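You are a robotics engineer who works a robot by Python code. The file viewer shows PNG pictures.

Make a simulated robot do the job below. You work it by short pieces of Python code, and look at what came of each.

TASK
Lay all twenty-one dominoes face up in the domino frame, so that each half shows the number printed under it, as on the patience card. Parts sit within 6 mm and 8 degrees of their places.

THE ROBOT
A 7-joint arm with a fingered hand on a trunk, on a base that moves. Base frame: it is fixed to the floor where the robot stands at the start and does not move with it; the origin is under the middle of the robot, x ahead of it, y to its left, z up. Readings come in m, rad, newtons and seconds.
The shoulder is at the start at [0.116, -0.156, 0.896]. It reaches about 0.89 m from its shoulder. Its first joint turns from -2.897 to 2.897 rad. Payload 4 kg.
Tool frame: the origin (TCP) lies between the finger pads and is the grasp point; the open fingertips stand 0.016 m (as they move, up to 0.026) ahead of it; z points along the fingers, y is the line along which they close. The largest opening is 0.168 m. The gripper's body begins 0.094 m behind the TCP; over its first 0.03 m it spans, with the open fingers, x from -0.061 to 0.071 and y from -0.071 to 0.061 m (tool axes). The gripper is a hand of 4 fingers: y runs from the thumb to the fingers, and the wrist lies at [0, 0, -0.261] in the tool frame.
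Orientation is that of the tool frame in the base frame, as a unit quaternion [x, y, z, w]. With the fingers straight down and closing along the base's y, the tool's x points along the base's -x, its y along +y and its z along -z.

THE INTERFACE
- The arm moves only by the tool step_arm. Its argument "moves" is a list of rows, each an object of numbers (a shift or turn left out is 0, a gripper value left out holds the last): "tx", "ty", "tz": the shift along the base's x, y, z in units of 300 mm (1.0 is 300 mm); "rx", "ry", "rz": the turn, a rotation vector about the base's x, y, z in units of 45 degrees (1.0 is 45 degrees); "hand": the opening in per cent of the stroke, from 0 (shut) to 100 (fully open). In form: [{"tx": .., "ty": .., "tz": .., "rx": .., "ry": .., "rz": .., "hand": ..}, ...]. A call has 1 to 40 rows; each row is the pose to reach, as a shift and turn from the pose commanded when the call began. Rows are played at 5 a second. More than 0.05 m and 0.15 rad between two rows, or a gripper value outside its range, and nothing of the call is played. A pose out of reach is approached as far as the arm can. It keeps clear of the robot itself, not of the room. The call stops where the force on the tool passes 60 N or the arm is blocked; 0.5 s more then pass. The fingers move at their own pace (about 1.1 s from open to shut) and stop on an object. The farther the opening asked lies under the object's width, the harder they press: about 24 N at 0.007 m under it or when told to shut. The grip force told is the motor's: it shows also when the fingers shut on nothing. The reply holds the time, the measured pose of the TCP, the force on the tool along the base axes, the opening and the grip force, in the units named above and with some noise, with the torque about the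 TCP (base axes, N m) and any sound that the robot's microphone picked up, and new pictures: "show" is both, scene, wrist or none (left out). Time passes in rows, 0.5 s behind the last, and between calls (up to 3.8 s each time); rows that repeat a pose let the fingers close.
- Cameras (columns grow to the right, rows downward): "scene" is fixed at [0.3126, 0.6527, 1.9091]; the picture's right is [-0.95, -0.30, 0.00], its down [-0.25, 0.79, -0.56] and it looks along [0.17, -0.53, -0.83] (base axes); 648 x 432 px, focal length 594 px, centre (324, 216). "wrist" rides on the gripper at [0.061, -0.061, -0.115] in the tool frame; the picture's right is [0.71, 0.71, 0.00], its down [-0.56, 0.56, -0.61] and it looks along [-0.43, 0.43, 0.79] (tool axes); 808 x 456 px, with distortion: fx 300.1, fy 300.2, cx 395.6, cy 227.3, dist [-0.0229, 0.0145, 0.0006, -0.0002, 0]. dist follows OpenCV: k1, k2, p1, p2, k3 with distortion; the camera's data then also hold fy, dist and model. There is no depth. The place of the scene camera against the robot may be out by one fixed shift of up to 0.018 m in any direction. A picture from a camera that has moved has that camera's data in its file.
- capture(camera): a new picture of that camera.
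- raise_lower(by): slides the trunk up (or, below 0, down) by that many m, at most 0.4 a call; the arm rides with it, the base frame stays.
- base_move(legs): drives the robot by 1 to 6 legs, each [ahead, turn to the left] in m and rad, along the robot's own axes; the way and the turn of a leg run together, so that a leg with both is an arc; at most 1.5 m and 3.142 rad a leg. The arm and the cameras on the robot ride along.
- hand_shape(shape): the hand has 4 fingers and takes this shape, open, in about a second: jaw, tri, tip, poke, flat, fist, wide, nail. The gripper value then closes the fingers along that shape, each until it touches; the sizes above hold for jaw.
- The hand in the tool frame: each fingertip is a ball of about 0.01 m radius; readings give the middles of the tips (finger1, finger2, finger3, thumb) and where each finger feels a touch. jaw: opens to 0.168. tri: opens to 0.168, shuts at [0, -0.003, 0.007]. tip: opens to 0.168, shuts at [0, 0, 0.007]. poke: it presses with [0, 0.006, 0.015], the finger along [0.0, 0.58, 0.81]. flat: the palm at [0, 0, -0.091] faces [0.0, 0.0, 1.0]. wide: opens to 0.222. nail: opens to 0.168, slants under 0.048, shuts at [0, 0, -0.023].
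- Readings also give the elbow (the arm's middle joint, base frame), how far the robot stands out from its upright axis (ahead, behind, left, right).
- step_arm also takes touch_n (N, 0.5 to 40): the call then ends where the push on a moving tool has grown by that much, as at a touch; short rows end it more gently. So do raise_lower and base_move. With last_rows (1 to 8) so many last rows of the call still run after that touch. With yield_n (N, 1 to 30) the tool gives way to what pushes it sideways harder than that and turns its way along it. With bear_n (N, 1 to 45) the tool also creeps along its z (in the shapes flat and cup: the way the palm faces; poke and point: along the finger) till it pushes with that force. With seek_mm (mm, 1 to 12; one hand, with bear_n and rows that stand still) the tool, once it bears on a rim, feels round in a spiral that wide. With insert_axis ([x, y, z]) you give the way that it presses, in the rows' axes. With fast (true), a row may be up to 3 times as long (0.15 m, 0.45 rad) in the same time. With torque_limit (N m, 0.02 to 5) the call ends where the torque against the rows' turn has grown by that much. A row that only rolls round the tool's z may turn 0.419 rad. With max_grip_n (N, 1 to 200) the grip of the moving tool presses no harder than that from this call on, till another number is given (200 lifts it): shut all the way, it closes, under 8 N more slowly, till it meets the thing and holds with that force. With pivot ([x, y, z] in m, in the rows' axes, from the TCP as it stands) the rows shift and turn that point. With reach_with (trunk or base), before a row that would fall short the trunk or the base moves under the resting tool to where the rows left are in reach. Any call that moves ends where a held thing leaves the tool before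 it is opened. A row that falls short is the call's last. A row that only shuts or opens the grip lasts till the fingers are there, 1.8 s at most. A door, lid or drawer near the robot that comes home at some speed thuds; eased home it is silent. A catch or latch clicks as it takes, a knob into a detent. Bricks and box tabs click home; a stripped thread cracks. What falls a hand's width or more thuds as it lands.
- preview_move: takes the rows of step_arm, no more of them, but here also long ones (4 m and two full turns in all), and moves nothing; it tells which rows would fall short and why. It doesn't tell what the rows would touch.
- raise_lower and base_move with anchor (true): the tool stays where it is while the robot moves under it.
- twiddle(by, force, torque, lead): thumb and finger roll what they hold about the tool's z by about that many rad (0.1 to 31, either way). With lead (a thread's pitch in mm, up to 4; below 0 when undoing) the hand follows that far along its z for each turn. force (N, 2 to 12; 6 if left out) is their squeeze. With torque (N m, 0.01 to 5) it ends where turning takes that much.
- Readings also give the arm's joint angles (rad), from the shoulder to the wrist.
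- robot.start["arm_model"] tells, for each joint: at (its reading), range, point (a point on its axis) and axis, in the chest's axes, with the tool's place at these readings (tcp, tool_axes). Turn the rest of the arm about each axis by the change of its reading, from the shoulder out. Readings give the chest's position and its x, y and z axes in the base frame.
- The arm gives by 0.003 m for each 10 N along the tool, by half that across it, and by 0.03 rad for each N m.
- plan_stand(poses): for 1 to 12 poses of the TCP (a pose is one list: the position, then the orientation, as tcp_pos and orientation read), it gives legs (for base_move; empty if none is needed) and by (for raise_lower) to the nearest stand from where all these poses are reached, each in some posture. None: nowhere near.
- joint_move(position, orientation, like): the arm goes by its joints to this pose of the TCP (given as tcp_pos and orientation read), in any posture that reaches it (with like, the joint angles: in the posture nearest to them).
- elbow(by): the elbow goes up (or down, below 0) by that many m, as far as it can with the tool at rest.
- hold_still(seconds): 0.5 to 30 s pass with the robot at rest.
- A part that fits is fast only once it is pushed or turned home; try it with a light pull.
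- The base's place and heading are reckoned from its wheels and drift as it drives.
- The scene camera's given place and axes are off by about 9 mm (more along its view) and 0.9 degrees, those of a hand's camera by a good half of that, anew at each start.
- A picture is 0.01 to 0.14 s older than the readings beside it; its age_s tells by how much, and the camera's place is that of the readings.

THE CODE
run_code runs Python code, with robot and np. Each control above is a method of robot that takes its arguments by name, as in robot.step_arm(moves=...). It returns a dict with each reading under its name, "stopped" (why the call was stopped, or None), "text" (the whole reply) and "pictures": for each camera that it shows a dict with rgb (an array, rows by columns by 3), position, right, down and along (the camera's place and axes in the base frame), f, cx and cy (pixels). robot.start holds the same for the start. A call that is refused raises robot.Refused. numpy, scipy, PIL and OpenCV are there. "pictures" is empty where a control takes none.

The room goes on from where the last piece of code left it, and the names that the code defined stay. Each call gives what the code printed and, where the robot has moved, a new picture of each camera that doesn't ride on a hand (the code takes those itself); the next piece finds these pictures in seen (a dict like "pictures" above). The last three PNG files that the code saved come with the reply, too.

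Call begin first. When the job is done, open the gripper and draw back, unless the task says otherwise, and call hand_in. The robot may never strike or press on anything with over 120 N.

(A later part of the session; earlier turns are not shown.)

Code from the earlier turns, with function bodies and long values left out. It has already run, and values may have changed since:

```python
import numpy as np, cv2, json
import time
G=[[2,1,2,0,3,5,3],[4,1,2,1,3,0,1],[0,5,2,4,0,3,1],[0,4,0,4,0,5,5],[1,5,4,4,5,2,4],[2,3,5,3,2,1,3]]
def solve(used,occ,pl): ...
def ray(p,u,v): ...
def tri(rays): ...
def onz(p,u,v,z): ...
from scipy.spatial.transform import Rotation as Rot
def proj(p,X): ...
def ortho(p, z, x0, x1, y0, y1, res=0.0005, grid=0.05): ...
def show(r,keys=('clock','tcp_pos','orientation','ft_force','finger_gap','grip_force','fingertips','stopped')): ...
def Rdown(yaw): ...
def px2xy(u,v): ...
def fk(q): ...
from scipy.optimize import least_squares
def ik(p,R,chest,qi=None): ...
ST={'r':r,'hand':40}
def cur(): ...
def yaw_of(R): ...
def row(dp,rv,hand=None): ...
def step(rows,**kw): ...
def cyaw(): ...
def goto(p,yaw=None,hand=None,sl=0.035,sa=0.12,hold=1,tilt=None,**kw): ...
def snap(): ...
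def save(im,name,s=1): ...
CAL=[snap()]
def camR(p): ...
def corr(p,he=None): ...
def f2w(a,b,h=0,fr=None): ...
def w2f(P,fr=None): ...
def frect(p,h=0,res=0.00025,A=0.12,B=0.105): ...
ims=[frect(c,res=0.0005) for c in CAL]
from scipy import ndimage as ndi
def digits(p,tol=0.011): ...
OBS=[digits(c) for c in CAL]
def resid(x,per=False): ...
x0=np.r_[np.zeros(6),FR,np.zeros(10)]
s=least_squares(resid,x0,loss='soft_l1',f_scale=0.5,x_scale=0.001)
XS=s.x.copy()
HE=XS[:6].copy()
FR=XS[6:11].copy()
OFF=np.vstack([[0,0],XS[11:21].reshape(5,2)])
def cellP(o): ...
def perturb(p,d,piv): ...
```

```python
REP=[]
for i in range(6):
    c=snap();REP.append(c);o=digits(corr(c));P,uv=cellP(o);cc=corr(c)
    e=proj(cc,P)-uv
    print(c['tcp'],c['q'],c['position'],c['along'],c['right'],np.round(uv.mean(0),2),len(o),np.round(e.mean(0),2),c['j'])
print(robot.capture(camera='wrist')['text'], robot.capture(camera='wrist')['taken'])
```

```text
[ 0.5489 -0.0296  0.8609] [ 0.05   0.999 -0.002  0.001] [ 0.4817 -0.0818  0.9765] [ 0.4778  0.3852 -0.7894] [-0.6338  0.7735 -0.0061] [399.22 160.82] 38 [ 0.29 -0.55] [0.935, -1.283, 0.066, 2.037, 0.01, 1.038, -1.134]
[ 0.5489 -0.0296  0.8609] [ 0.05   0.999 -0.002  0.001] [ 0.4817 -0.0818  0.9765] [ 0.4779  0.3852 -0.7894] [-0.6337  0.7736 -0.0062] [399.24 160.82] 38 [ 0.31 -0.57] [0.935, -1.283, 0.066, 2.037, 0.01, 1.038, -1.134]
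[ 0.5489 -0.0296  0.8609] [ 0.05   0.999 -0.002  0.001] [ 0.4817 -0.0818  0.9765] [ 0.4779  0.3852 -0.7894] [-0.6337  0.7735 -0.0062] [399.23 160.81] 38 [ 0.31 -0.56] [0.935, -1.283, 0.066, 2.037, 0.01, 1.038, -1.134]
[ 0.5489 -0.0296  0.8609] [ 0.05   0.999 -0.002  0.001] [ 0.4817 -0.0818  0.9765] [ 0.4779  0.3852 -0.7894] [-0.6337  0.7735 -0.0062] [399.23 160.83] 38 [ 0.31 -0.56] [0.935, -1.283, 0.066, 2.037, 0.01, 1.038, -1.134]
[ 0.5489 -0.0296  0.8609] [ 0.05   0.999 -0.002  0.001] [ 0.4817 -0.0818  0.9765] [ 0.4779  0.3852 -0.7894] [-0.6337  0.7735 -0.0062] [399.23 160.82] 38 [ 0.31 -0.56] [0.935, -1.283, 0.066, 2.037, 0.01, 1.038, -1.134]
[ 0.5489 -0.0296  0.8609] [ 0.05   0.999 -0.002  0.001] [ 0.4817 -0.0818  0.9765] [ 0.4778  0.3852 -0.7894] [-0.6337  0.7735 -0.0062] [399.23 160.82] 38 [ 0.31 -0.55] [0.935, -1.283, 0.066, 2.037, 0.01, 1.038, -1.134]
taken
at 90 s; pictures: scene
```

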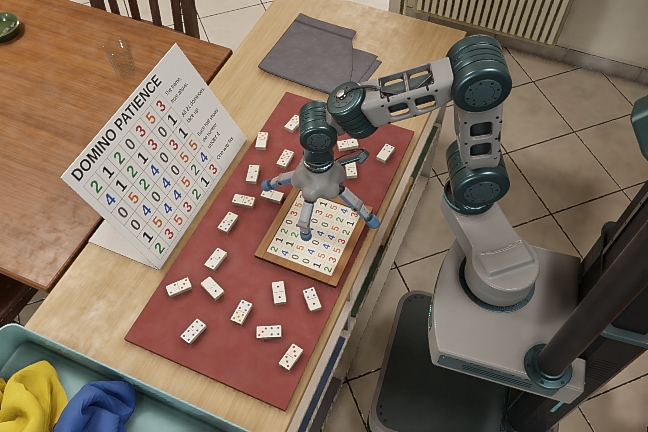

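```python
TRUE=[]
for c,o in zip(CAL,OBS):
    P,uv=cellP(o);cc=corr(c)
    s2=least_squares(lambda d:(proj(perturb(cc,d,c['tcp']),P)-uv).ravel(),np.zeros(6),x_scale=0.001,loss='soft_l1',f_scale=0.3)
    t=perturb(cc,s2.x,c['tcp']);TRUE.append((t['position'],camR(t)))
Rct=Rot.from_matrix(np.array([Rot.from_quat(c['q']).as_matrix().T@camR(c) for c in CAL])).mean().as_matrix()
tct=np.array([0.061,-0.061,-0.115])
print(Rct)
def src(c,kind):
    if kind=='cam':
        Rt=camR(c)@Rct.T;return np.array(c['position'])-Rt@tct,Rt
    if kind=='tcp': return c['tcp'],Rot.from_quat(c['q']).as_matrix()
    if kind=='fk':
        a,b,_=fk(np.array(c['j']));return a+np.array([0.091,0,0.975]),b
for kind in('cam','tcp','fk'):
    def f(x,per=False):
        out=[]
        for c,(tp,tR) in zip(CAL,TRUE):
            p,R=src(c,kind)
            W=Rot.from_rotvec(x[9:12]).as_matrix();ctr=FR[:3]
            tp2=ctr+W@(tp-ctr)*(1+x[12])+x[6:9];tR2=W@tR
            Rt=tR2@(Rct@Rot.from_rotvec(x[3:6]).as_matrix()).T
            pt=tp2-Rt@(tct+x[:3])
            out.append(np.r_[(pt-p)*1000,Rot.from_matrix(Rt@R.T).as_rotvec()*300])
        return np.array(out) if per else np.ravel(out)
    s3=least_squares(f,np.zeros(13),x_scale=0.001);e=f(s3.x,True)
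    print(kind,np.round(s3.x,4),np.round(e.std(0),2));print(np.round(e,1))
for c in CAL:
    a,A=src(c,'cam');b,B=src(c,'tcp');d,D=src(c,'fk')
    print(np.round((a-b)*1000,1),np.round(Rot.from_matrix(A@B.T).as_rotvec()*1000,1),np.round((a-d)*1000,1),np.round(Rot.from_matrix(A@D.T).as_rotvec()*1000,1))
```

```text
[[ 7.07043362e-01 -5.57411096e-01 -4.35181059e-01]
 [ 7.07169972e-01  5.57799681e-01  4.34476866e-01]
 [ 5.61630093e-04 -6.14940961e-01  7.88572951e-01]]
cam [ 0.0015 -0.0004  0.0004 -0.0037  0.0087  0.003  -0.0002 -0.0001 -0.
  0.0007  0.0005  0.0029 -0.0009] [0.6  0.59 0.57 0.35 0.3  0.2 ]
[[-0.6  0.6  0.6 -0.7  0.5 -0. ]
 [ 0.  -0.2 -1.4 -0.   0.1 -0. ]
 [-0.5  0.3 -0.7 -0.1  0.1  0.3]
 [ 0.  -1.  -0.2  0.2 -0.1 -0. ]
 [ 0.   0.8  0.6  0.3  0.1 -0.4]
 [-1.2 -1.   0.   0.6 -0.2  0. ]
 [ 1.   0.3 -0.2  0.4 -0.3 -0.3]
 [-0.3 -0.3 -0.1 -0.2 -0.2 -0.2]
 [-0.  -0.3  0.5 -0.2 -0.1  0.3]
 [-0.4 -0.9  0.2  0.   0.1  0.3]
 [-0.4 -0.2 -0.2 -0.2  0.1  0. ]
 [ 1.2  1.1  0.9  0.5  0.2  0.1]
 [ 0.9  0.2  0.6 -0.2 -0.5 -0.3]
 [ 0.3  0.2 -0.5  0.6 -0.4  0.1]
 [-0.2  0.1 -0.1 -0.4 -0.5  0.2]
 [ 0.5  0.4  0.5 -0.   0.1  0. ]
 [-0.4 -0.  -0.4  0.   0.6 -0.1]]
tcp [ 0.0004 -0.0004  0.0009 -0.0036  0.016  -0.007   0.0005 -0.0011 -0.0011
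  0.0009  0.0007  0.0153 -0.0023] [0.51 0.47 0.61 0.43 0.37 0.32]
[[-0.6  0.2 -0.2 -0.3  0.7  0.4]
 [ 0.3  0.1 -0.4  0.4 -0.4 -0.1]
 [ 0.7 -0.4 -0.3 -0.8 -0.4 -0.4]
 [ 1.2  0.2 -0.8  0.   0.4 -0.2]
 [-0.6 -0.7  0.7  0.4  0.2  0.5]
 [ 0.3  0.7 -0.6  0.6 -0.4 -0.3]
 [-0.8  0.3 -0.6  0.4 -0.2 -0.4]
 [ 0.  -0.2  0.7 -0.3  0.1  0. ]
 [ 0.1  0.1  0.7 -0.3 -0.2  0.7]
 [-0.3  0.2  0.2  0.3  0.2  0.1]
 [ 0.5 -0.3  0.7  0.5  0.4  0.3]
 [ 0.5 -0.9  0.2 -0.   0.5 -0.2]
 [-0.3 -0.  -0.2 -0.5 -0.  -0.1]
 [-0.5  0.6 -0.9  0.8 -0.7 -0. ]
 [-0.3 -0.7  1.1 -0.6  0.  -0.5]
 [-0.1  0.9  0.3 -0.  -0.   0.1]
 [-0.   0.  -0.7 -0.1  0.5  0.1]]
fk [ 0.0007 -0.0001 -0.0009 -0.0027  0.0099  0.0014  0.0011  0.0004  0.0001
  0.0004  0.0007  0.0068 -0.0051] [0.33 0.33 0.31 0.23 0.32 0.37]
[[ 0.2  0.2 -0.  -0.2  0.3 -0.2]
 [-0.2  0.2 -0.4 -0.1  0.1  0.2]
 [-0.2  0.2 -0.5 -0.2  0.   0.2]
 [ 0.5  0.4  0.3  0.2 -0.4  0.2]
 [ 0.2 -0.4 -0.   0.1 -0.2 -0.4]
 [-0.4 -0.7 -0.4  0.2  0.4 -0.3]
 [-0.3 -0.1 -0.3 -0.2  0.2 -0.4]
 [ 0.5 -0.3  0.5  0.1 -0.5 -0.5]
 [-0.3  0.2 -0.2  0.1  0.2  0.3]
 [ 0.5 -0.4  0.5  0.2 -0.4 -0.4]
 [-0.4 -0.2 -0.3  0.1  0.4  0. ]
 [ 0.5  0.3  0.1  0.4 -0.1  0.3]
 [-0.2  0.   0.  -0.3 -0.   0.6]
 [-0.2  0.1  0.2  0.4 -0.3  0.1]
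 [-0.3  0.   0.2 -0.3 -0.4 -0.5]
 [ 0.3  0.6  0.5 -0.1  0.4  0.8]
 [-0.1 -0.4 -0.1  0.   0.4 -0. ]]
[-0.7  1.3  0. ] [0.7 0.3 1.3] [-0.3 -0.9  1.5] [ 1.  -0.1 -2.7]
[0.  1.9 1.8] [ 0.6 -2.  -0.3] [-1.3 -0.1  2.8] [-0.2  0.4 -1. ]
[0.9 0.8 1.2] [-3.  -2.1 -2.2] [-0.8 -0.6  1.9] [-0.1  0.3 -2.2]
[0.6 2.8 0.2] [-1.2  1.1 -0.8] [-0.5  0.9  2.2] [-0.3 -0.4 -1.3]
[-1.7  0.1  0.9] [-0.3 -0.5  3. ] [-1.  -1.5  1.2] [-1.6 -1.6 -2.1]
[0.  3.  0.1] [-0.2 -1.4 -1. ] [-0.5  0.1  1.2] [-1.9  1.2 -3.1]
[-2.1  1.9  0.5] [-0.8 -0.  -0.4] [-2.5 -0.9  2. ] [-2.   2.1 -2.2]
[0.1 1.  1.6] [-0.9  1.2  0.9] [-0.6 -0.8  2.3] [ 1.6 -0.7 -2.7]
[-0.4  1.   1. ] [-0.6  0.1  1.3] [-1.8 -0.2  1.1] [ 2.1  1.  -1.8]
[-0.4  1.7  0.7] [ 0.6  0.5 -0.9] [-0.6 -0.1  1.9] [ 1.8 -1.8 -4.2]
[-0.1  0.4  1.7] [2.3 0.8 0.7] [-1.6 -0.4  1.7] [ 1.8 -0.  -1.9]
[-2.  -1.3  0.1] [-1.5  0.6 -1.3] [-2.2 -1.1  1. ] [ 0.1 -2.2 -1.5]
[-2.7  0.6  0. ] [-0.7  1.3  0.6] [-2.7 -0.5  1.1] [0.3 0.4 0.8]
[-0.8  1.1  0.3] [ 0.4 -3.7 -0.9] [-1.9 -0.9  2.5] [ 0.4 -0.5 -2.1]
[-0.3  0.5  1.9] [ 1.4  1.6 -2.5] [-0.7 -0.8  2.1] [ 0.8  0.9 -4.2]
[-2.3  1.9  0.6] [-0.4  1.8 -0.1] [-1.6  0.1  1.8] [-1.2  1.2  0.4]
[-0.2  1.9  0.5] [-1.1 -0.6  0.9] [-0.8 -0.8  2.2] [-0.4 -0.2 -1.5]
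at 90 s; pictures: none, as the robot has not moved
```

```python
def snap():
    r=robot.hold_still(seconds=0.5);ST['r']=r
    w=robot.capture(camera='wrist')['pictures']['wrist']
    w['tcp']=np.array(r['tcp_pos']);w['q']=np.array(r['orientation']);w['j']=r['joint angles'];w['tips']=r['fingertips'];w['chest']=np.array(r['chest position']);w['gap']=r['finger_gap']
    return w
N0=len(CAL)
for p,y in [([0.55,0.10,0.90],-135),([0.62,0.07,0.92],-170),([0.66,-0.03,0.92],-215),([0.60,-0.13,0.90],-10),([0.54,-0.15,0.90],40)]:
    goto(p,y,hold=2);CAL.append(snap());print(CAL[-1]['j'])
DV=[]
for p,y in [([0.53,-0.22,0.83],40),([0.53,-0.22,0.82],-45),([0.53,-0.22,0.82],-135),([0.53,-0.22,0.82],-215)]:
    goto(p,y,hold=2);DV.append(snap());print(DV[-1]['j'])
save(np.vstack([np.hstack([c['rgb'] for c in DV[i:i+2]]) for i in (0,2)]),'w0.png')
ims=[ortho(corr(c),0.778,0.49,0.57,-0.26,-0.18,res=0.0002,grid=0) for c in DV]
save(np.hstack(ims),'w1.png')
```

```text
[0.562, -1.203, 0.028, 1.932, 0.012, 1.182, 1.415]
[0.517, -0.956, 0.145, 1.731, -0.003, 1.255, 1.84]
[0.588, -0.75, 0.222, 1.627, -0.016, 1.297, 2.358]
[1.051, -1.091, 0.19, 1.737, -0.014, 1.213, -1.346]
[1.241, -1.269, 0.082, 1.874, 0.01, 1.183, -2.255]
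[1.346, -1.178, 0.218, 1.953, 0.002, 0.972, -2.436]
[1.281, -1.108, 0.202, 2.032, 0.002, 0.901, -0.96]
[1.157, -0.951, 0.145, 2.093, 0.002, 0.906, 0.574]
[1.035, -0.785, 0.087, 2.168, 0.005, 0.885, 1.923]
at 121 s; pictures: scene, w0.png, w1.png
```

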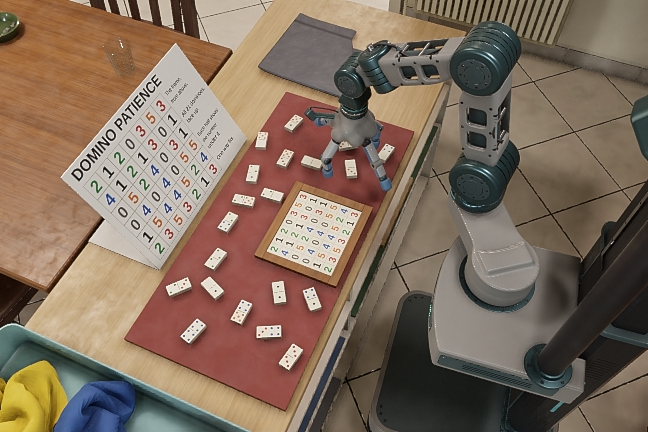

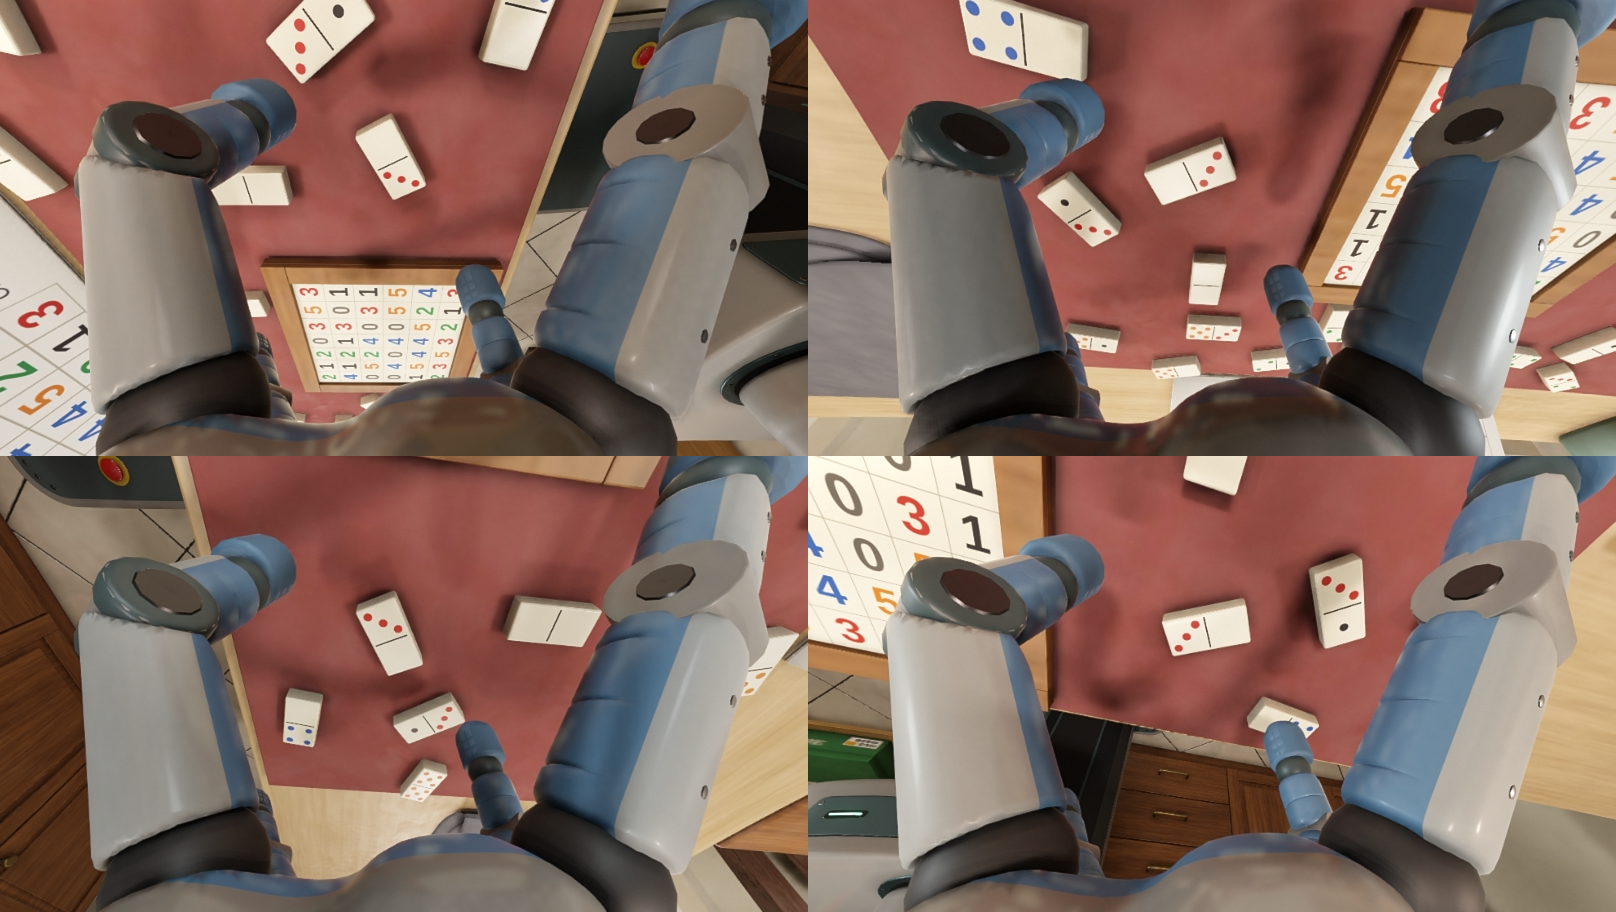

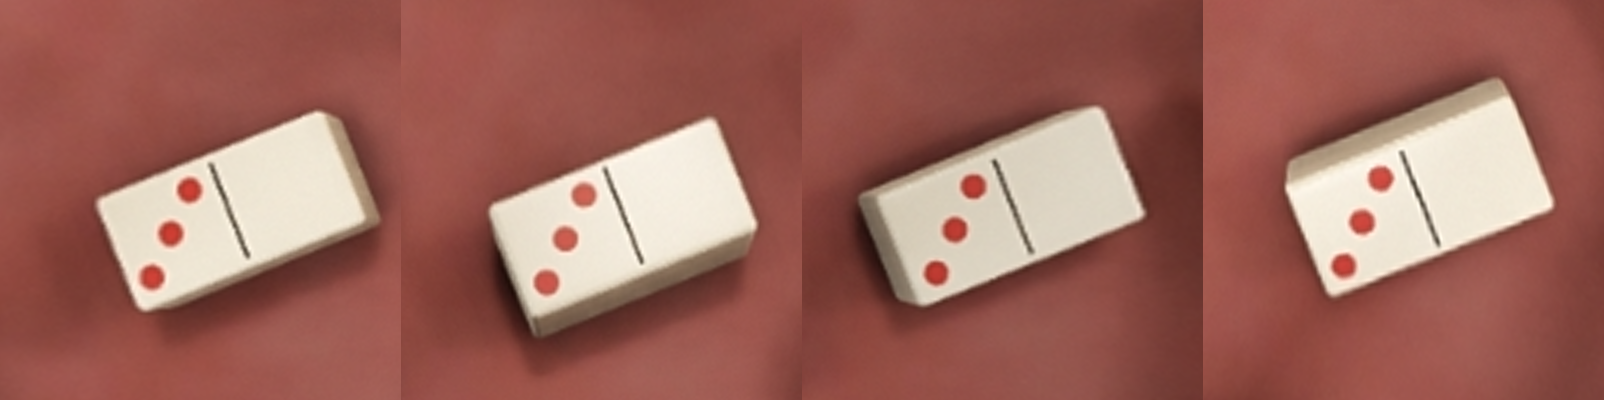

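```python
OBS=[digits(corr(c)) for c in CAL];print([len(o) for o in OBS])
dd=np.array([src(c,'cam')[0]-src(c,'tcp')[0] for c in CAL+DV]);print('cam-tcp',np.round(dd*1000,1)[N0:],dd.mean(0),dd.std(0))
df=np.array([src(c,'cam')[0]-src(c,'fk')[0] for c in CAL+DV]);print('cam-fk',np.round(df*1000,1)[N0:],df.mean(0),df.std(0))
dr=np.array([Rot.from_matrix(src(c,'cam')[1]@src(c,'fk')[1].T).as_rotvec() for c in CAL+DV]);print(dr.mean(0),dr.std(0))
DT=dd.mean(0);DF=df.mean(0);DR=dr.mean(0)
def toolpose(c):
    a,A=src(c,'cam');b,B=src(c,'tcp');d,D=src(c,'fk')
    D=Rot.from_rotvec(DR).as_matrix()@D
    p=0.3*(a-DT)+0.3*b+0.4*(d+DF-DT)
    R=Rot.from_matrix(np.array([A,B,D])).mean(weights=[.35,.25,.4]).as_matrix()
    return p,R
HE2=np.zeros(6)
def camfrom(c,p,R,he=None):
    he=HE2 if he is None else he
    q=dict(c);q['position']=p+R@(tct+he[:3]);M=R@Rct@Rot.from_rotvec(he[3:6]).as_matrix()
    q['right'],q['down'],q['along']=M.T;q['tp']=p;q['tR']=R
    return q
def cam(c): return camfrom(c,*toolpose(c))
TP=[toolpose(c) for c in CAL]
def resid(x,per=False):
    he=x[:6];fr=x[6:11];off=np.vstack([[0,0],x[11:21].reshape(5,2)]);dl=x[21:].reshape(-1,6)
    out=[]
    for c,o,(p,R),d in zip(CAL,OBS,TP,dl):
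        k=np.array(list(o.keys()));uv=np.array(list(o.values()))
        dg=np.array([G[i][j] for i,j in k])
        P=f2w((k[:,1]-3)*fr[4]+off[dg,0],(k[:,0]-2.5)*fr[4]+off[dg,1],0,fr)
        out.append((proj(camfrom(c,p+d[:3],Rot.from_rotvec(d[3:]).as_matrix()@R,he),P)-uv).ravel()/0.15)
    out.append((dl/np.array([.0004]*3+[.001]*3)).ravel())
    return np.concatenate(out)
x0=np.r_[np.zeros(6),FR,OFF[1:].ravel(),np.zeros(6*len(CAL))]
s=least_squares(resid,x0,loss='soft_l1',f_scale=2,x_scale=0.001,max_nfev=30)
cov=np.linalg.inv(s.jac.T@s.jac)
print(np.round(s.x[:21],5),np.degrees(s.x[9]),np.round(np.sqrt(np.diag(cov))[:11],5));print(np.round(s.x[21:].reshape(-1,6)*1000,1))
HE2=s.x[:6].copy();FR=s.x[6:11].copy();OFF=np.vstack([[0,0],s.x[11:21].reshape(5,2)])
```

```text
[38, 40, 38, 36, 40, 36, 42, 36, 36, 34, 34, 38, 35, 41, 39, 40, 38, 37, 42, 38, 38, 38]
cam-tcp [[ 0.5 -0.1 -0.8]
 [-1.5 -0.8 -0.6]
 [-1.5  1.5  0.3]
 [-1.2  1.2 -0.2]
 [-0.1  0.7  0.4]
 [-1.9  1.2  0.6]
 [-1.1  1.2  2.9]
 [-1.6  0.3  0.4]
 [-2.   1.2  2.3]] [-0.00086977  0.00103928  0.00069555] [0.00097493 0.00094948 0.00086299]
cam-fk [[ 0.1 -1.1  1. ]
 [-2.1 -2.5  0.7]
 [-1.7 -0.6  1.8]
 [-2.1 -0.6  1.8]
 [-2.6  0.5  1.3]
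 [-2.4 -0.4  2.4]
 [-1.2 -0.8  3.4]
 [-1.5 -0.7  1.9]
 [-2.1 -0.4  1.8]] [-0.00143077 -0.00058284  0.00179463] [0.00078359 0.0006412  0.00061457]
[ 7.63207913e-05 -1.02782791e-04 -1.95044622e-03] [0.0012464  0.00145102 0.00122731]
[ 1.1100e-03 -1.0000e-04  8.0000e-05 -3.3500e-03  9.6200e-03  1.5500e-03
  5.5853e-01 -2.2730e-02  7.7276e-01 -1.1040e-01  2.6170e-02  9.0000e-05
  9.4000e-04 -0.0000e+00  5.7000e-04  6.7000e-04  2.3000e-04  8.3000e-04
  3.4000e-04 -1.0000e-04 -4.0000e-05] -6.325583157230889 [2.20e-04 2.10e-04 1.19e-03 3.10e-04 1.04e-03 1.39e-03 1.00e-04 9.00e-05
 1.18e-03 1.70e-03 4.00e-05]
[[-0.3  0.2  0.  -0.4  0.5  0. ]
 [ 0.   0.1 -0.7 -0.1 -0.5  0.2]
 [ 0.   0.1 -0.5 -1.2 -0.6  0.3]
 [ 0.6 -0.1 -0.1 -0.1 -0.6 -0. ]
 [-0.  -0.   0.4  0.3 -0.3 -0.6]
 [-0.4 -0.3 -0.4  0.4 -0.2 -0.6]
 [-0.   0.3 -0.3  0.3 -0.4 -1. ]
 [ 0.1 -0.3  0.4 -0.4 -0.9 -0.7]
 [-0.1  0.   0.3 -0.2 -0.1  1.1]
 [-0.  -0.3  0.3  0.1 -0.5 -0.2]
 [-0.2 -0.1  0.1 -0.2  0.3  0.2]
 [ 0.7  0.3  0.4  0.5 -0.2  0.2]
 [ 0.1  0.1  0.1 -0.9 -0.7  0.1]
 [ 0.1  0.4 -0.4  1.  -1.  -0.1]
 [-0.1 -0.3  0.4 -0.5 -0.6 -0.9]
 [ 0.   0.6  0.4 -0.1  0.1  0.8]
 [-0.2 -0.1 -0.4 -0.4  0.6 -0.2]
 [-0.2 -0.2  0.   0.6 -0.7  0.3]
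 [ 0.   0.1  0.   0.4  0.2  0.2]
 [ 0.  -0.1  0.2  0.  -0.1  1.2]
 [-0.   0.1 -0.2 -0.1 -0.2 -1.3]
 [ 0.1 -0.3 -0.1 -0.4 -0.   0.8]]
at 121 s; pictures: none, as the robot has not moved
```

```python
def pipblobs(c,z,ctr,rad=0.035,res=0.0002):
    im=ortho(c,z,ctr[0]-rad,ctr[0]+rad,ctr[1]-rad,ctr[1]+rad,res=res,grid=0).astype(np.float32)
    g=im.min(2)
    bg=cv2.morphologyEx(g,cv2.MORPH_CLOSE,cv2.getStructuringElement(cv2.MORPH_ELLIPSE,(41,41)))
    m=(g<0.7*bg)&(bg>130)
    lab,n=ndi.label(m);out=[]
    for i in range(1,n+1):
        a=(lab==i).sum()*res*res*1e6
        if 12<a<28:
            yy,xx=np.nonzero(lab==i);ev=np.linalg.eigvalsh(np.cov(xx,yy))
            if ev[1]/ev[0]<1.8:
                w=np.clip(1-g/bg,0,None)*ndi.binary_dilation(lab==i,iterations=3)
                cy,cx=ndi.center_of_mass(w);out.append((np.array([ctr[0]+rad-cy*res,ctr[1]+rad-cx*res,z]),a))
    return out
rs=[[],[],[]]
for c in DV:
    cc=cam(c);b=sorted(pipblobs(cc,0.778,(0.527,-0.221)),key=lambda t:t[0][0]);print([(np.round(p,4),round(a,1)) for p,a in b])
    for i in range(3):rs[i].append(ray(cc,*proj(cc,b[i][0])))
PP=[tri(x) for x in rs]
for p,e in PP:print(np.round(p,5),np.round(e,5))
print(np.linalg.norm(PP[0][0]-PP[2][0])/2/np.sqrt(2))
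ZT=np.mean([p[2] for p,e in PP]);dg=PP[2][0]-PP[0][0];ang=np.arctan2(dg[1],dg[0])-np.pi/4;print(ZT,np.degrees(ang))
def drect(c,ctr,ang,res=0.0001,A=0.035,B=0.022,Rm=None):
    a,b=np.meshgrid(np.arange(-A,A,res),np.arange(-B,B,res))
    if Rm is None:Rm=Rot.from_euler('z',ang).as_matrix()
    P=ctr+a[...,None]*Rm[:,0]-b[...,None]*Rm[:,1]
    uv=proj(c,P).astype(np.float32)
    return cv2.remap(np.ascontiguousarray(c['rgb']),uv[...,0],uv[...,1],cv2.INTER_CUBIC)
ims=[]
for c in DV:
    cc=cam(c);b=sorted(pipblobs(cc,ZT,(0.527,-0.221)),key=lambda t:t[0][0]);m=np.mean([x[0] for x in b],0)
    im=drect(cc,m+0.012*np.array([np.cos(ang),np.sin(ang),0]),ang)
    for x in(-240,0,240):cv2.line(im,(350+x,0),(350+x,80),(0,255,255),1);cv2.line(im,(350+x,360),(350+x,440),(0,255,255),1)
    for y in(-120,0,120):cv2.line(im,(0,220+y),(90,220+y),(0,255,255),1);cv2.line(im,(610,220+y),(700,220+y),(0,255,255),1)
    ims.append(im);print(cc['position']-m)
save(np.vstack([np.hstack(ims[:2]),np.hstack(ims[2:])]),'w0.png')
im=frect(cam(CAL[1]),res=0.000125)
for i in range(8):
    x=int(round(((i-3.5)*FR[4]+0.12)/0.000125))
    for j in range(7):
        y=int(round(((j-3)*FR[4]+0.105)/0.000125));cv2.circle(im,(x,y),3,(255,0,255),-1)
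save(im,'w1.png')
```

```text
[(array([ 0.5161, -0.2114,  0.778 ]), np.float64(20.6)), (array([ 0.5248, -0.2151,  0.778 ]), np.float64(20.7)), (array([ 0.5335, -0.2188,  0.778 ]), np.float64(20.5))]
[(array([ 0.5142, -0.2099,  0.778 ]), np.float64(20.2)), (array([ 0.5228, -0.2136,  0.778 ]), np.float64(19.3)), (array([ 0.5315, -0.2173,  0.778 ]), np.float64(18.9))]
[(array([ 0.5167, -0.2081,  0.778 ]), np.float64(20.1)), (array([ 0.5253, -0.2118,  0.778 ]), np.float64(20.8)), (array([ 0.534 , -0.2154,  0.778 ]), np.float64(20.8))]
[(array([ 0.5183, -0.2095,  0.778 ]), np.float64(20.0)), (array([ 0.527 , -0.2131,  0.778 ]), np.float64(20.6)), (array([ 0.5357, -0.2168,  0.778 ]), np.float64(20.4))]
[ 0.51607 -0.20966  0.77452] [2.3e-04 2.7e-04 3.1e-04 7.0e-05]
[ 0.52495 -0.2134   0.77447] [0.00023 0.00031 0.00032 0.00012]
[ 0.53381 -0.21714  0.77446] [0.00023 0.00029 0.00029 0.0001 ]
0.00680705467502307
0.7744798945263508 -67.86873575190263
[-0.00298621 -0.09537745  0.17248941]
[-0.08232238 -0.00470448  0.15718403]
[0.00593054 0.08124251 0.16127051]
[0.08979261 0.00782113 0.16030106]
at 121 s; pictures: w0.png, w1.png
```

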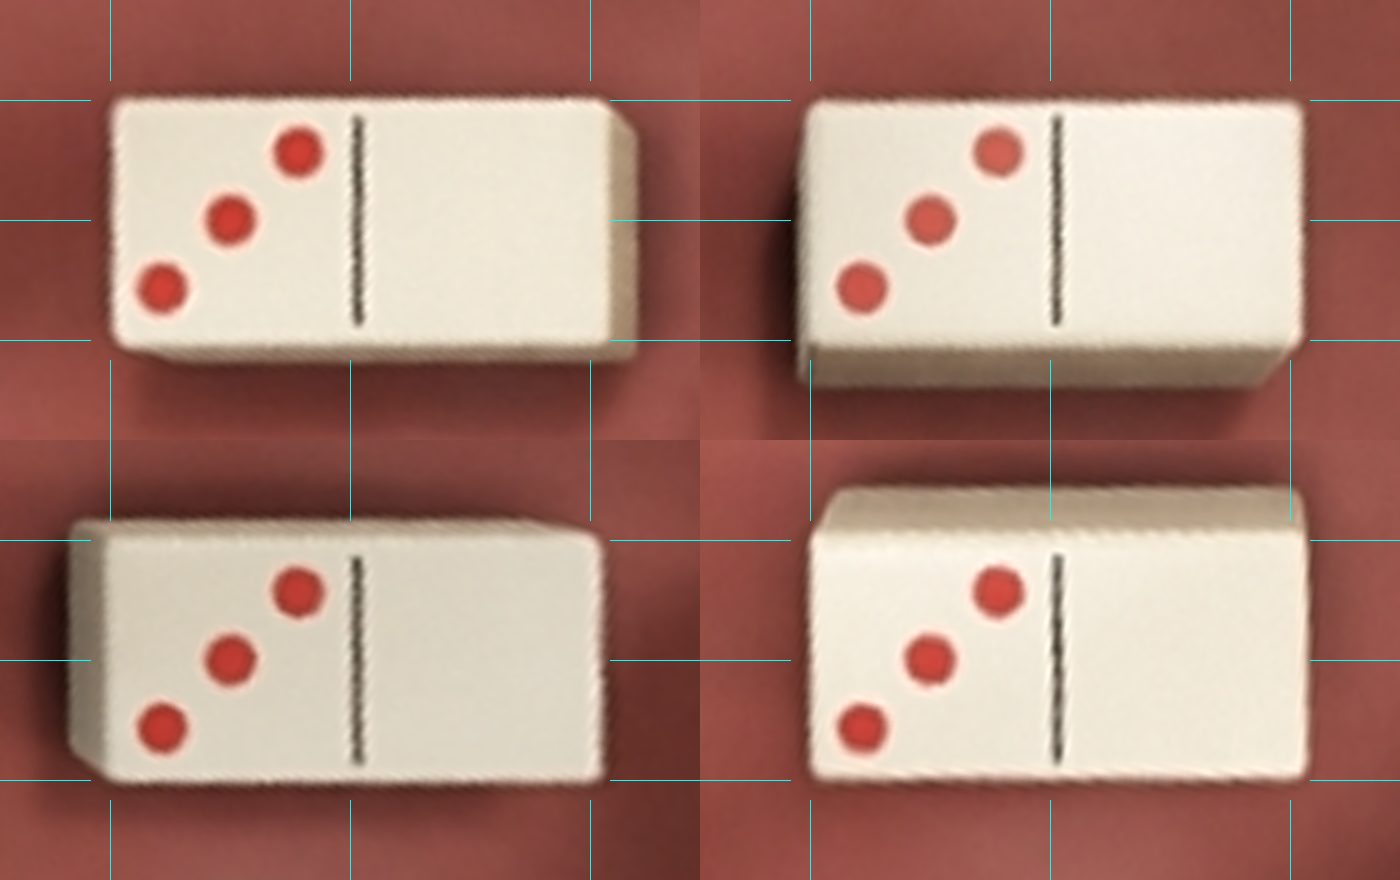

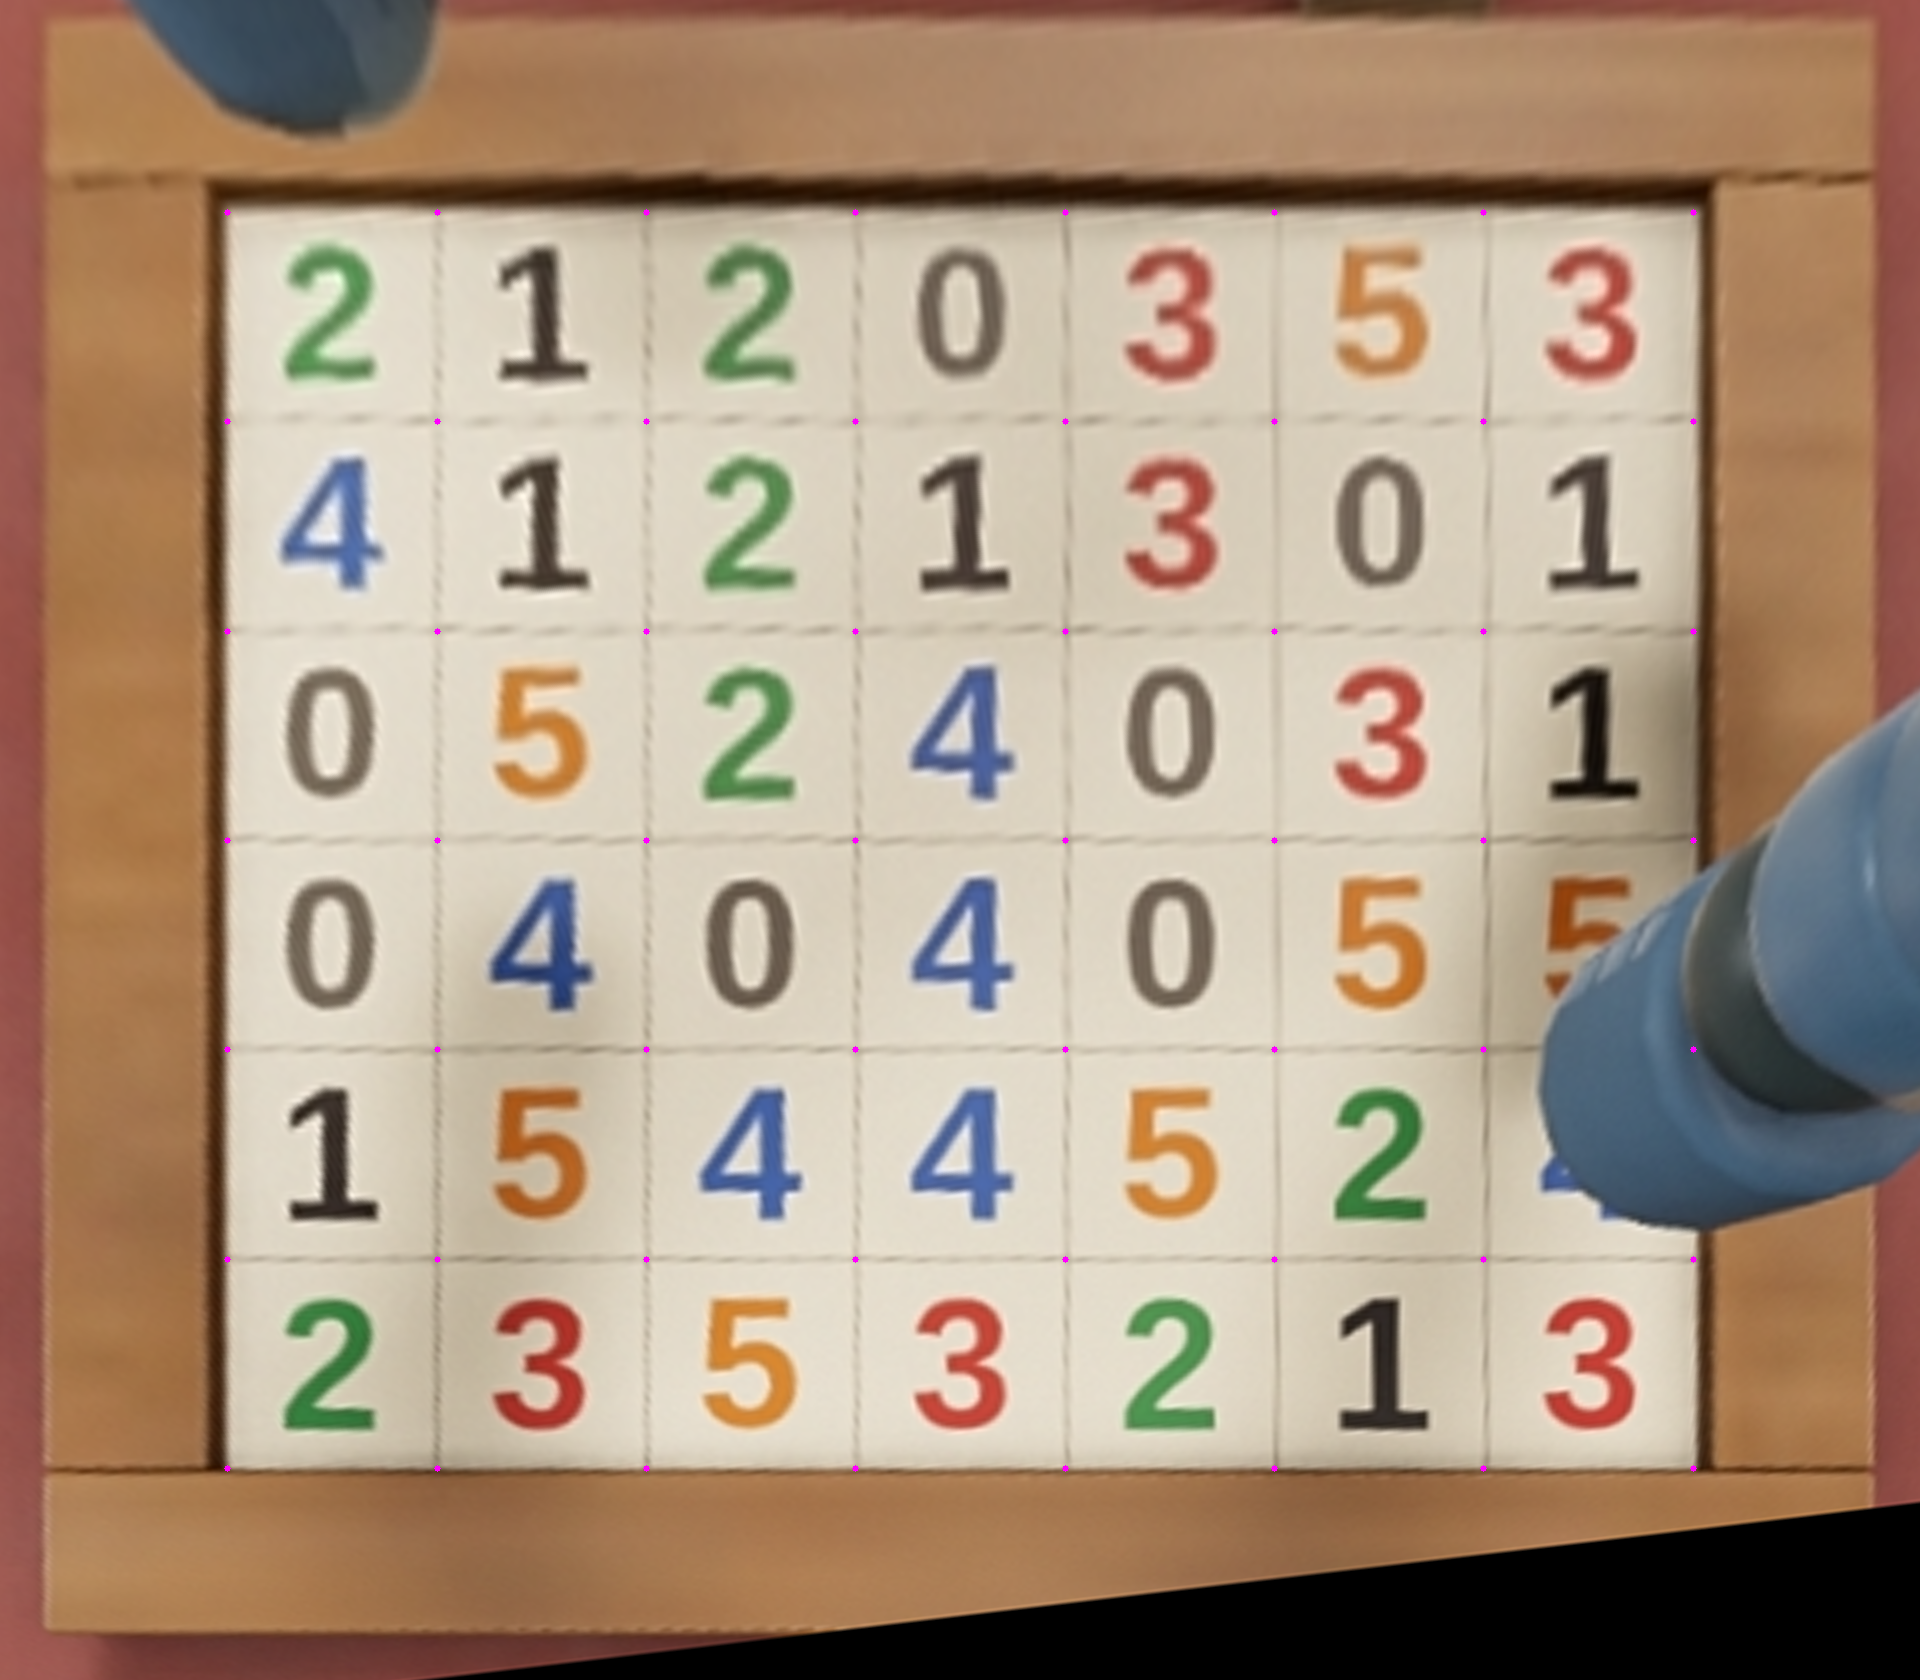

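```python
def rel(dp=(0,0,0),dyaw=0,hand=None,n=1,hold=1,rv=None,**kw):
    dp=np.array(dp,float);v=np.array([0,0,np.radians(dyaw)])+(0 if rv is None else np.array(rv))
    rows=[row(dp*i/n,v*i/n,hand) for i in list(range(1,n+1))+[n]*hold]
    r=step(rows,**kw);ST['yaw']+=dyaw
    return r
C03=np.mean([p for p,e in PP],0)+0.0126*np.array([np.cos(ang),np.sin(ang),0]);print(C03)
goto([C03[0],C03[1],0.83],np.degrees(ang)-90,hand=37,hold=3)
for h in(25,10,5,0,37):
    r=rel(hand=h,hold=6);print(h,r['finger_gap'],r['grip_force'],r['fingertips'])
r=goto([C03[0],C03[1],0.80],hold=3)
c=snap();save(c['rgb'],'w0.png',2);print(c['tips'],toolpose(c)[0])
```

```text
[ 0.52968742 -0.22506959  0.77447989]
25 0.0436 0.1 [[0.1256, 0.0, -0.0133], [-0.0004, 0.0311, 0.0059], [-0.1248, 0.0001, -0.013], [0.0002, -0.03, 0.0055]]
10 0.0169 0.1 [[0.1241, -0.0001, -0.0122], [0.0009, 0.018, 0.006], [-0.1244, 0.0003, -0.0131], [0.0002, -0.0172, 0.0076]]
5 0.0079 0.0 [[0.1241, -0.0001, -0.0122], [0.0007, 0.0135, 0.0056], [-0.1244, 0.0003, -0.0131], [-0.0003, -0.0139, 0.0074]]
0 0.0 24.2 [[0.1006, -0.0001, 0.0041], [0.0, 0.0074, 0.0057], [-0.1012, 0.0, 0.0022], [-0.0001, -0.0052, 0.006]]
37 0.0612 0.0 [[0.1245, 0.0003, -0.0134], [0.0009, 0.0408, 0.0073], [-0.1224, 0.0, -0.0124], [0.0006, -0.0401, 0.0066]]
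[[0.1245, 0.0003, -0.0134], [0.0009, 0.0408, 0.0073], [-0.1237, -0.0004, -0.0118], [0.0006, -0.0401, 0.0066]] [ 0.53125321 -0.22666573  0.8006598 ]
at 136 s; pictures: scene, w0.png
```

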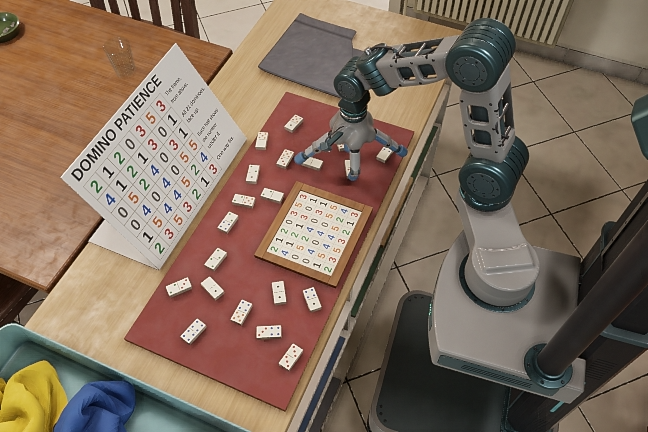

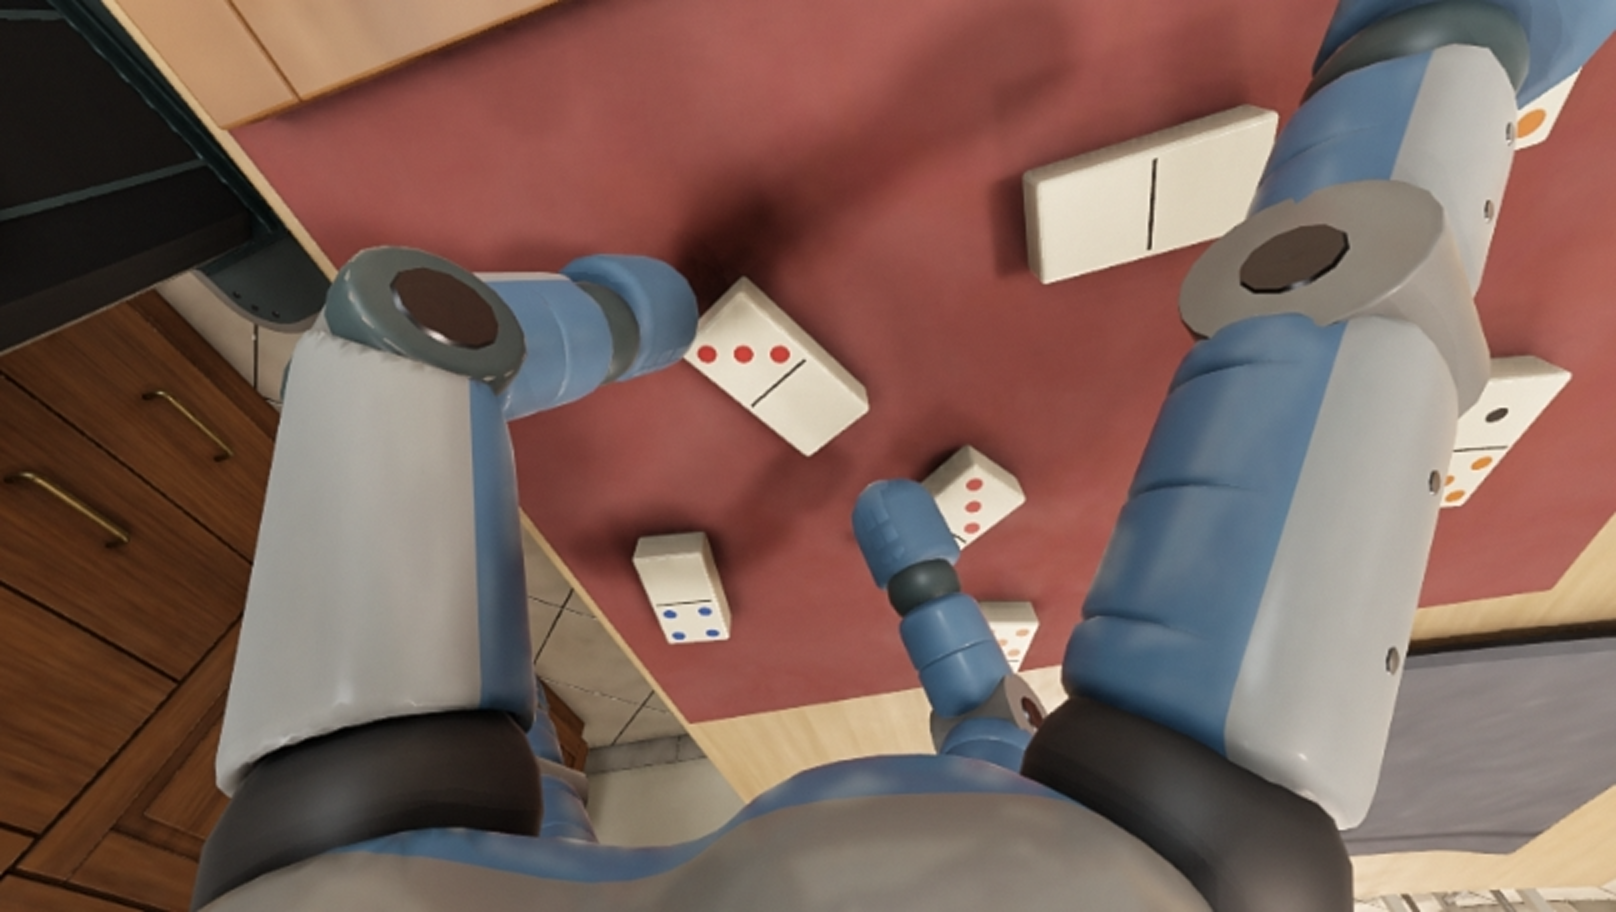

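```python
PO=0.0068;HC=0.0125;ZT=0.7745
PIPS={0:[],1:[(0,0)],2:[(-1,-1),(1,1)],3:[(-1,-1),(0,0),(1,1)],4:[(-1,-1),(1,1),(-1,1),(1,-1)],5:[(-1,-1),(1,1),(-1,1),(1,-1),(0,0)]}
from scipy.special import erf
def dmodel(nm,a,b,sig):
    # local +a points to half nm[1]
    out=[]
    for n,s_ in((int(nm[0]),-1),(int(nm[1]),1)):
        m=np.zeros_like(a)
        for i,j in PIPS[n]:
            m+=0.5*(1-erf((np.hypot(a-s_*HC-i*PO,b-j*PO)-0.00255)/sig/1.414))
        if n: out.append(m)
    f=lambda x,h:0.5*(erf((x+h)/sig/1.414)-erf((x-h)/sig/1.414))
    out.append(f(a,0.00045)*f(b,0.0105))
    return out
def dark(c):
    if 'dk' not in c:
        im=c['rgb'].astype(np.float32);c['dk']=im.min(2);c['bl']=((im[...,2]>im[...,0]*0.95)).astype(np.float32)
    return c['dk']
def samp(img,uv): return ndi.map_coordinates(img,[uv[...,1],uv[...,0]],order=1,mode='constant',cval=0)
def fitdom(c,nm,p0,R0,dof=3,sigs=(0.002,0.001,0.0004),prior=None):
    g=dark(c);res=0.0004
    a,b=np.meshgrid(np.arange(-0.0232,0.02321,res),np.arange(-0.0112,0.01121,res))
    p=np.array(p0,float);R=R0.copy()
    idx={3:[0,1,5],4:[0,1,2,5],6:[0,1,2,3,4,5]}[dof]
    for sig in sigs:
        for it in range(2):
            a2,b2=np.meshgrid(np.arange(-0.032,0.03201,res),np.arange(-0.020,0.02001,res))
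            I=samp(g,proj(c,p+a2[...,None]*R[:,0]+b2[...,None]*R[:,1])).astype(np.float32)
            bg=cv2.morphologyEx(I,cv2.MORPH_CLOSE,cv2.getStructuringElement(cv2.MORPH_ELLIPSE,(19,19)))
            w0=np.percentile(bg[22:-22,22:-22],70)
            ok=cv2.erode((bg>0.62*w0).astype(np.uint8),np.ones((5,5)))>0
            D=np.where(ok,np.clip(1-I/np.maximum(cv2.GaussianBlur(bg,(0,0),1),1),0,1),0).astype(np.float32)
            if sig>0.0005:D=cv2.GaussianBlur(D,(0,0),np.sqrt(sig**2-0.0004**2)/res)
            ok&=(abs(a2)<0.0236+sig-0.0004)&(abs(b2)<0.0114+sig-0.0004)
            Pw=(p+a2[...,None]*R[:,0]+b2[...,None]*R[:,1])[ok];Dv=D[ok];o=c['position'];dirs=Pw-o
            def upd(x):
                d=np.zeros(6);d[idx]=x
                return p+R@d[:3],R@Rot.from_rotvec(d[3:]*30).as_matrix()
            def f(x):
                pp,RR=upd(x);n=RR[:,2]
                L=(o+dirs*(((pp-o)@n)/(dirs@n))[:,None]-pp)@RR
                M=np.stack(dmodel(nm,L[:,0],L[:,1],sig)+[np.ones(len(L))],1)
                co=np.linalg.lstsq(M,Dv,rcond=None)[0];co[:-1]=np.clip(co[:-1],0.35,1.3)
                f.co=co
                return np.r_[M@co-Dv,x*20]
            s=least_squares(f,np.zeros(len(idx)),x_scale=0.001,diff_step=None,max_nfev=15)
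            p,R=upd(s.x)
    f(s.x*0+s.x)
    q=1-np.var(s.fun[:-len(idx)])/np.var(Dv)
    return p,R,q,ok.sum()*res*res/(0.0472*0.0228)
def Rz(a): return Rot.from_euler('z',a,degrees=True).as_matrix()
def angof(R): return np.degrees(np.arctan2(R[1,0],R[0,0]))
def overlay(c,items,s=2,crop=None):
    im=cv2.resize(c['rgb'],None,fx=s,fy=s,interpolation=cv2.INTER_CUBIC)
    for nm,p,R,col in items:
        P=np.array([p+R@np.array([x,y,0]) for x,y in((-.025,-.0125),(.025,-.0125),(.025,.0125),(-.025,.0125))])
        cv2.polylines(im,[np.round(((proj(c,P)+.5)*s-.5)*16).astype(np.int32)],True,col,1,cv2.LINE_AA,4)
        if nm:
            for n,s_ in((int(nm[0]),-1),(int(nm[1]),1)):
                for i,j in PIPS[n]:
                    u=(proj(c,p+R@np.array([s_*HC+i*PO,j*PO,0]))+.5)*s-.5;cv2.circle(im,tuple(np.round(u*16).astype(int)),24,col,-1,cv2.LINE_AA,4)
    if crop:im=im[crop[1]*s:crop[3]*s,crop[0]*s:crop[2]*s]
    return im
t0=time.time()
for v in DV+[c]:
    cc=cam(v)
    for dof in(3,4,6):
        p,R,q,vis=fitdom(cc,'30',C03+[0.002,-0.001,0],Rz(-66),dof);print(dof,np.round(p,4),np.round(Rot.from_matrix(R).as_euler('xyz',degrees=True),2),round(q,3),round(vis,2))
print(time.time()-t0)
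save(overlay(cc,[('30',p,R,(0,255,0))],4,(280,100,520,290)),'w0.png')
```

```text
3 [ 0.5296 -0.2249  0.7745] [  0.     0.   -67.94] 0.982 1.0
4 [ 0.5295 -0.2257  0.7761] [  0.     0.   -67.94] 0.987 0.99
6 [ 0.5297 -0.2247  0.774 ] [ -1.09   1.83 -67.2 ] 0.989 1.0
3 [ 0.5294 -0.2252  0.7745] [  0.     0.   -67.99] 0.986 0.98
4 [ 0.5289 -0.2252  0.7753] [  0.     0.   -67.98] 0.988 0.98
6 [ 0.529  -0.2252  0.7754] [ -1.66  -1.26 -68.15] 0.99 0.97
3 [ 0.53   -0.2252  0.7745] [  0.     0.   -67.83] 0.987 1.0
4 [ 0.53   -0.2247  0.7755] [  0.     0.   -67.82] 0.989 0.99
6 [ 0.5301 -0.2255  0.7741] [  1.5   -2.1  -66.86] 0.992 0.98
3 [ 0.5298 -0.225   0.7745] [  0.     0.   -67.74] 0.981 0.98
4 [ 0.5305 -0.2249  0.7758] [  0.     0.   -67.74] 0.985 0.98
6 [ 0.5308 -0.2248  0.7761] [  2.43   1.1  -67.69] 0.988 0.99
3 [ 0.5301 -0.2247  0.7745] [  0.     0.   -67.86] 0.986 0.98
4 [ 0.5303 -0.2243  0.7753] [  0.     0.   -67.84] 0.988 0.97
6 [ 0.5303 -0.2244  0.7752] [  1.07  -1.11 -67.22] 0.99 0.97
11.1584951877594
at 136 s; pictures: w0.png
```

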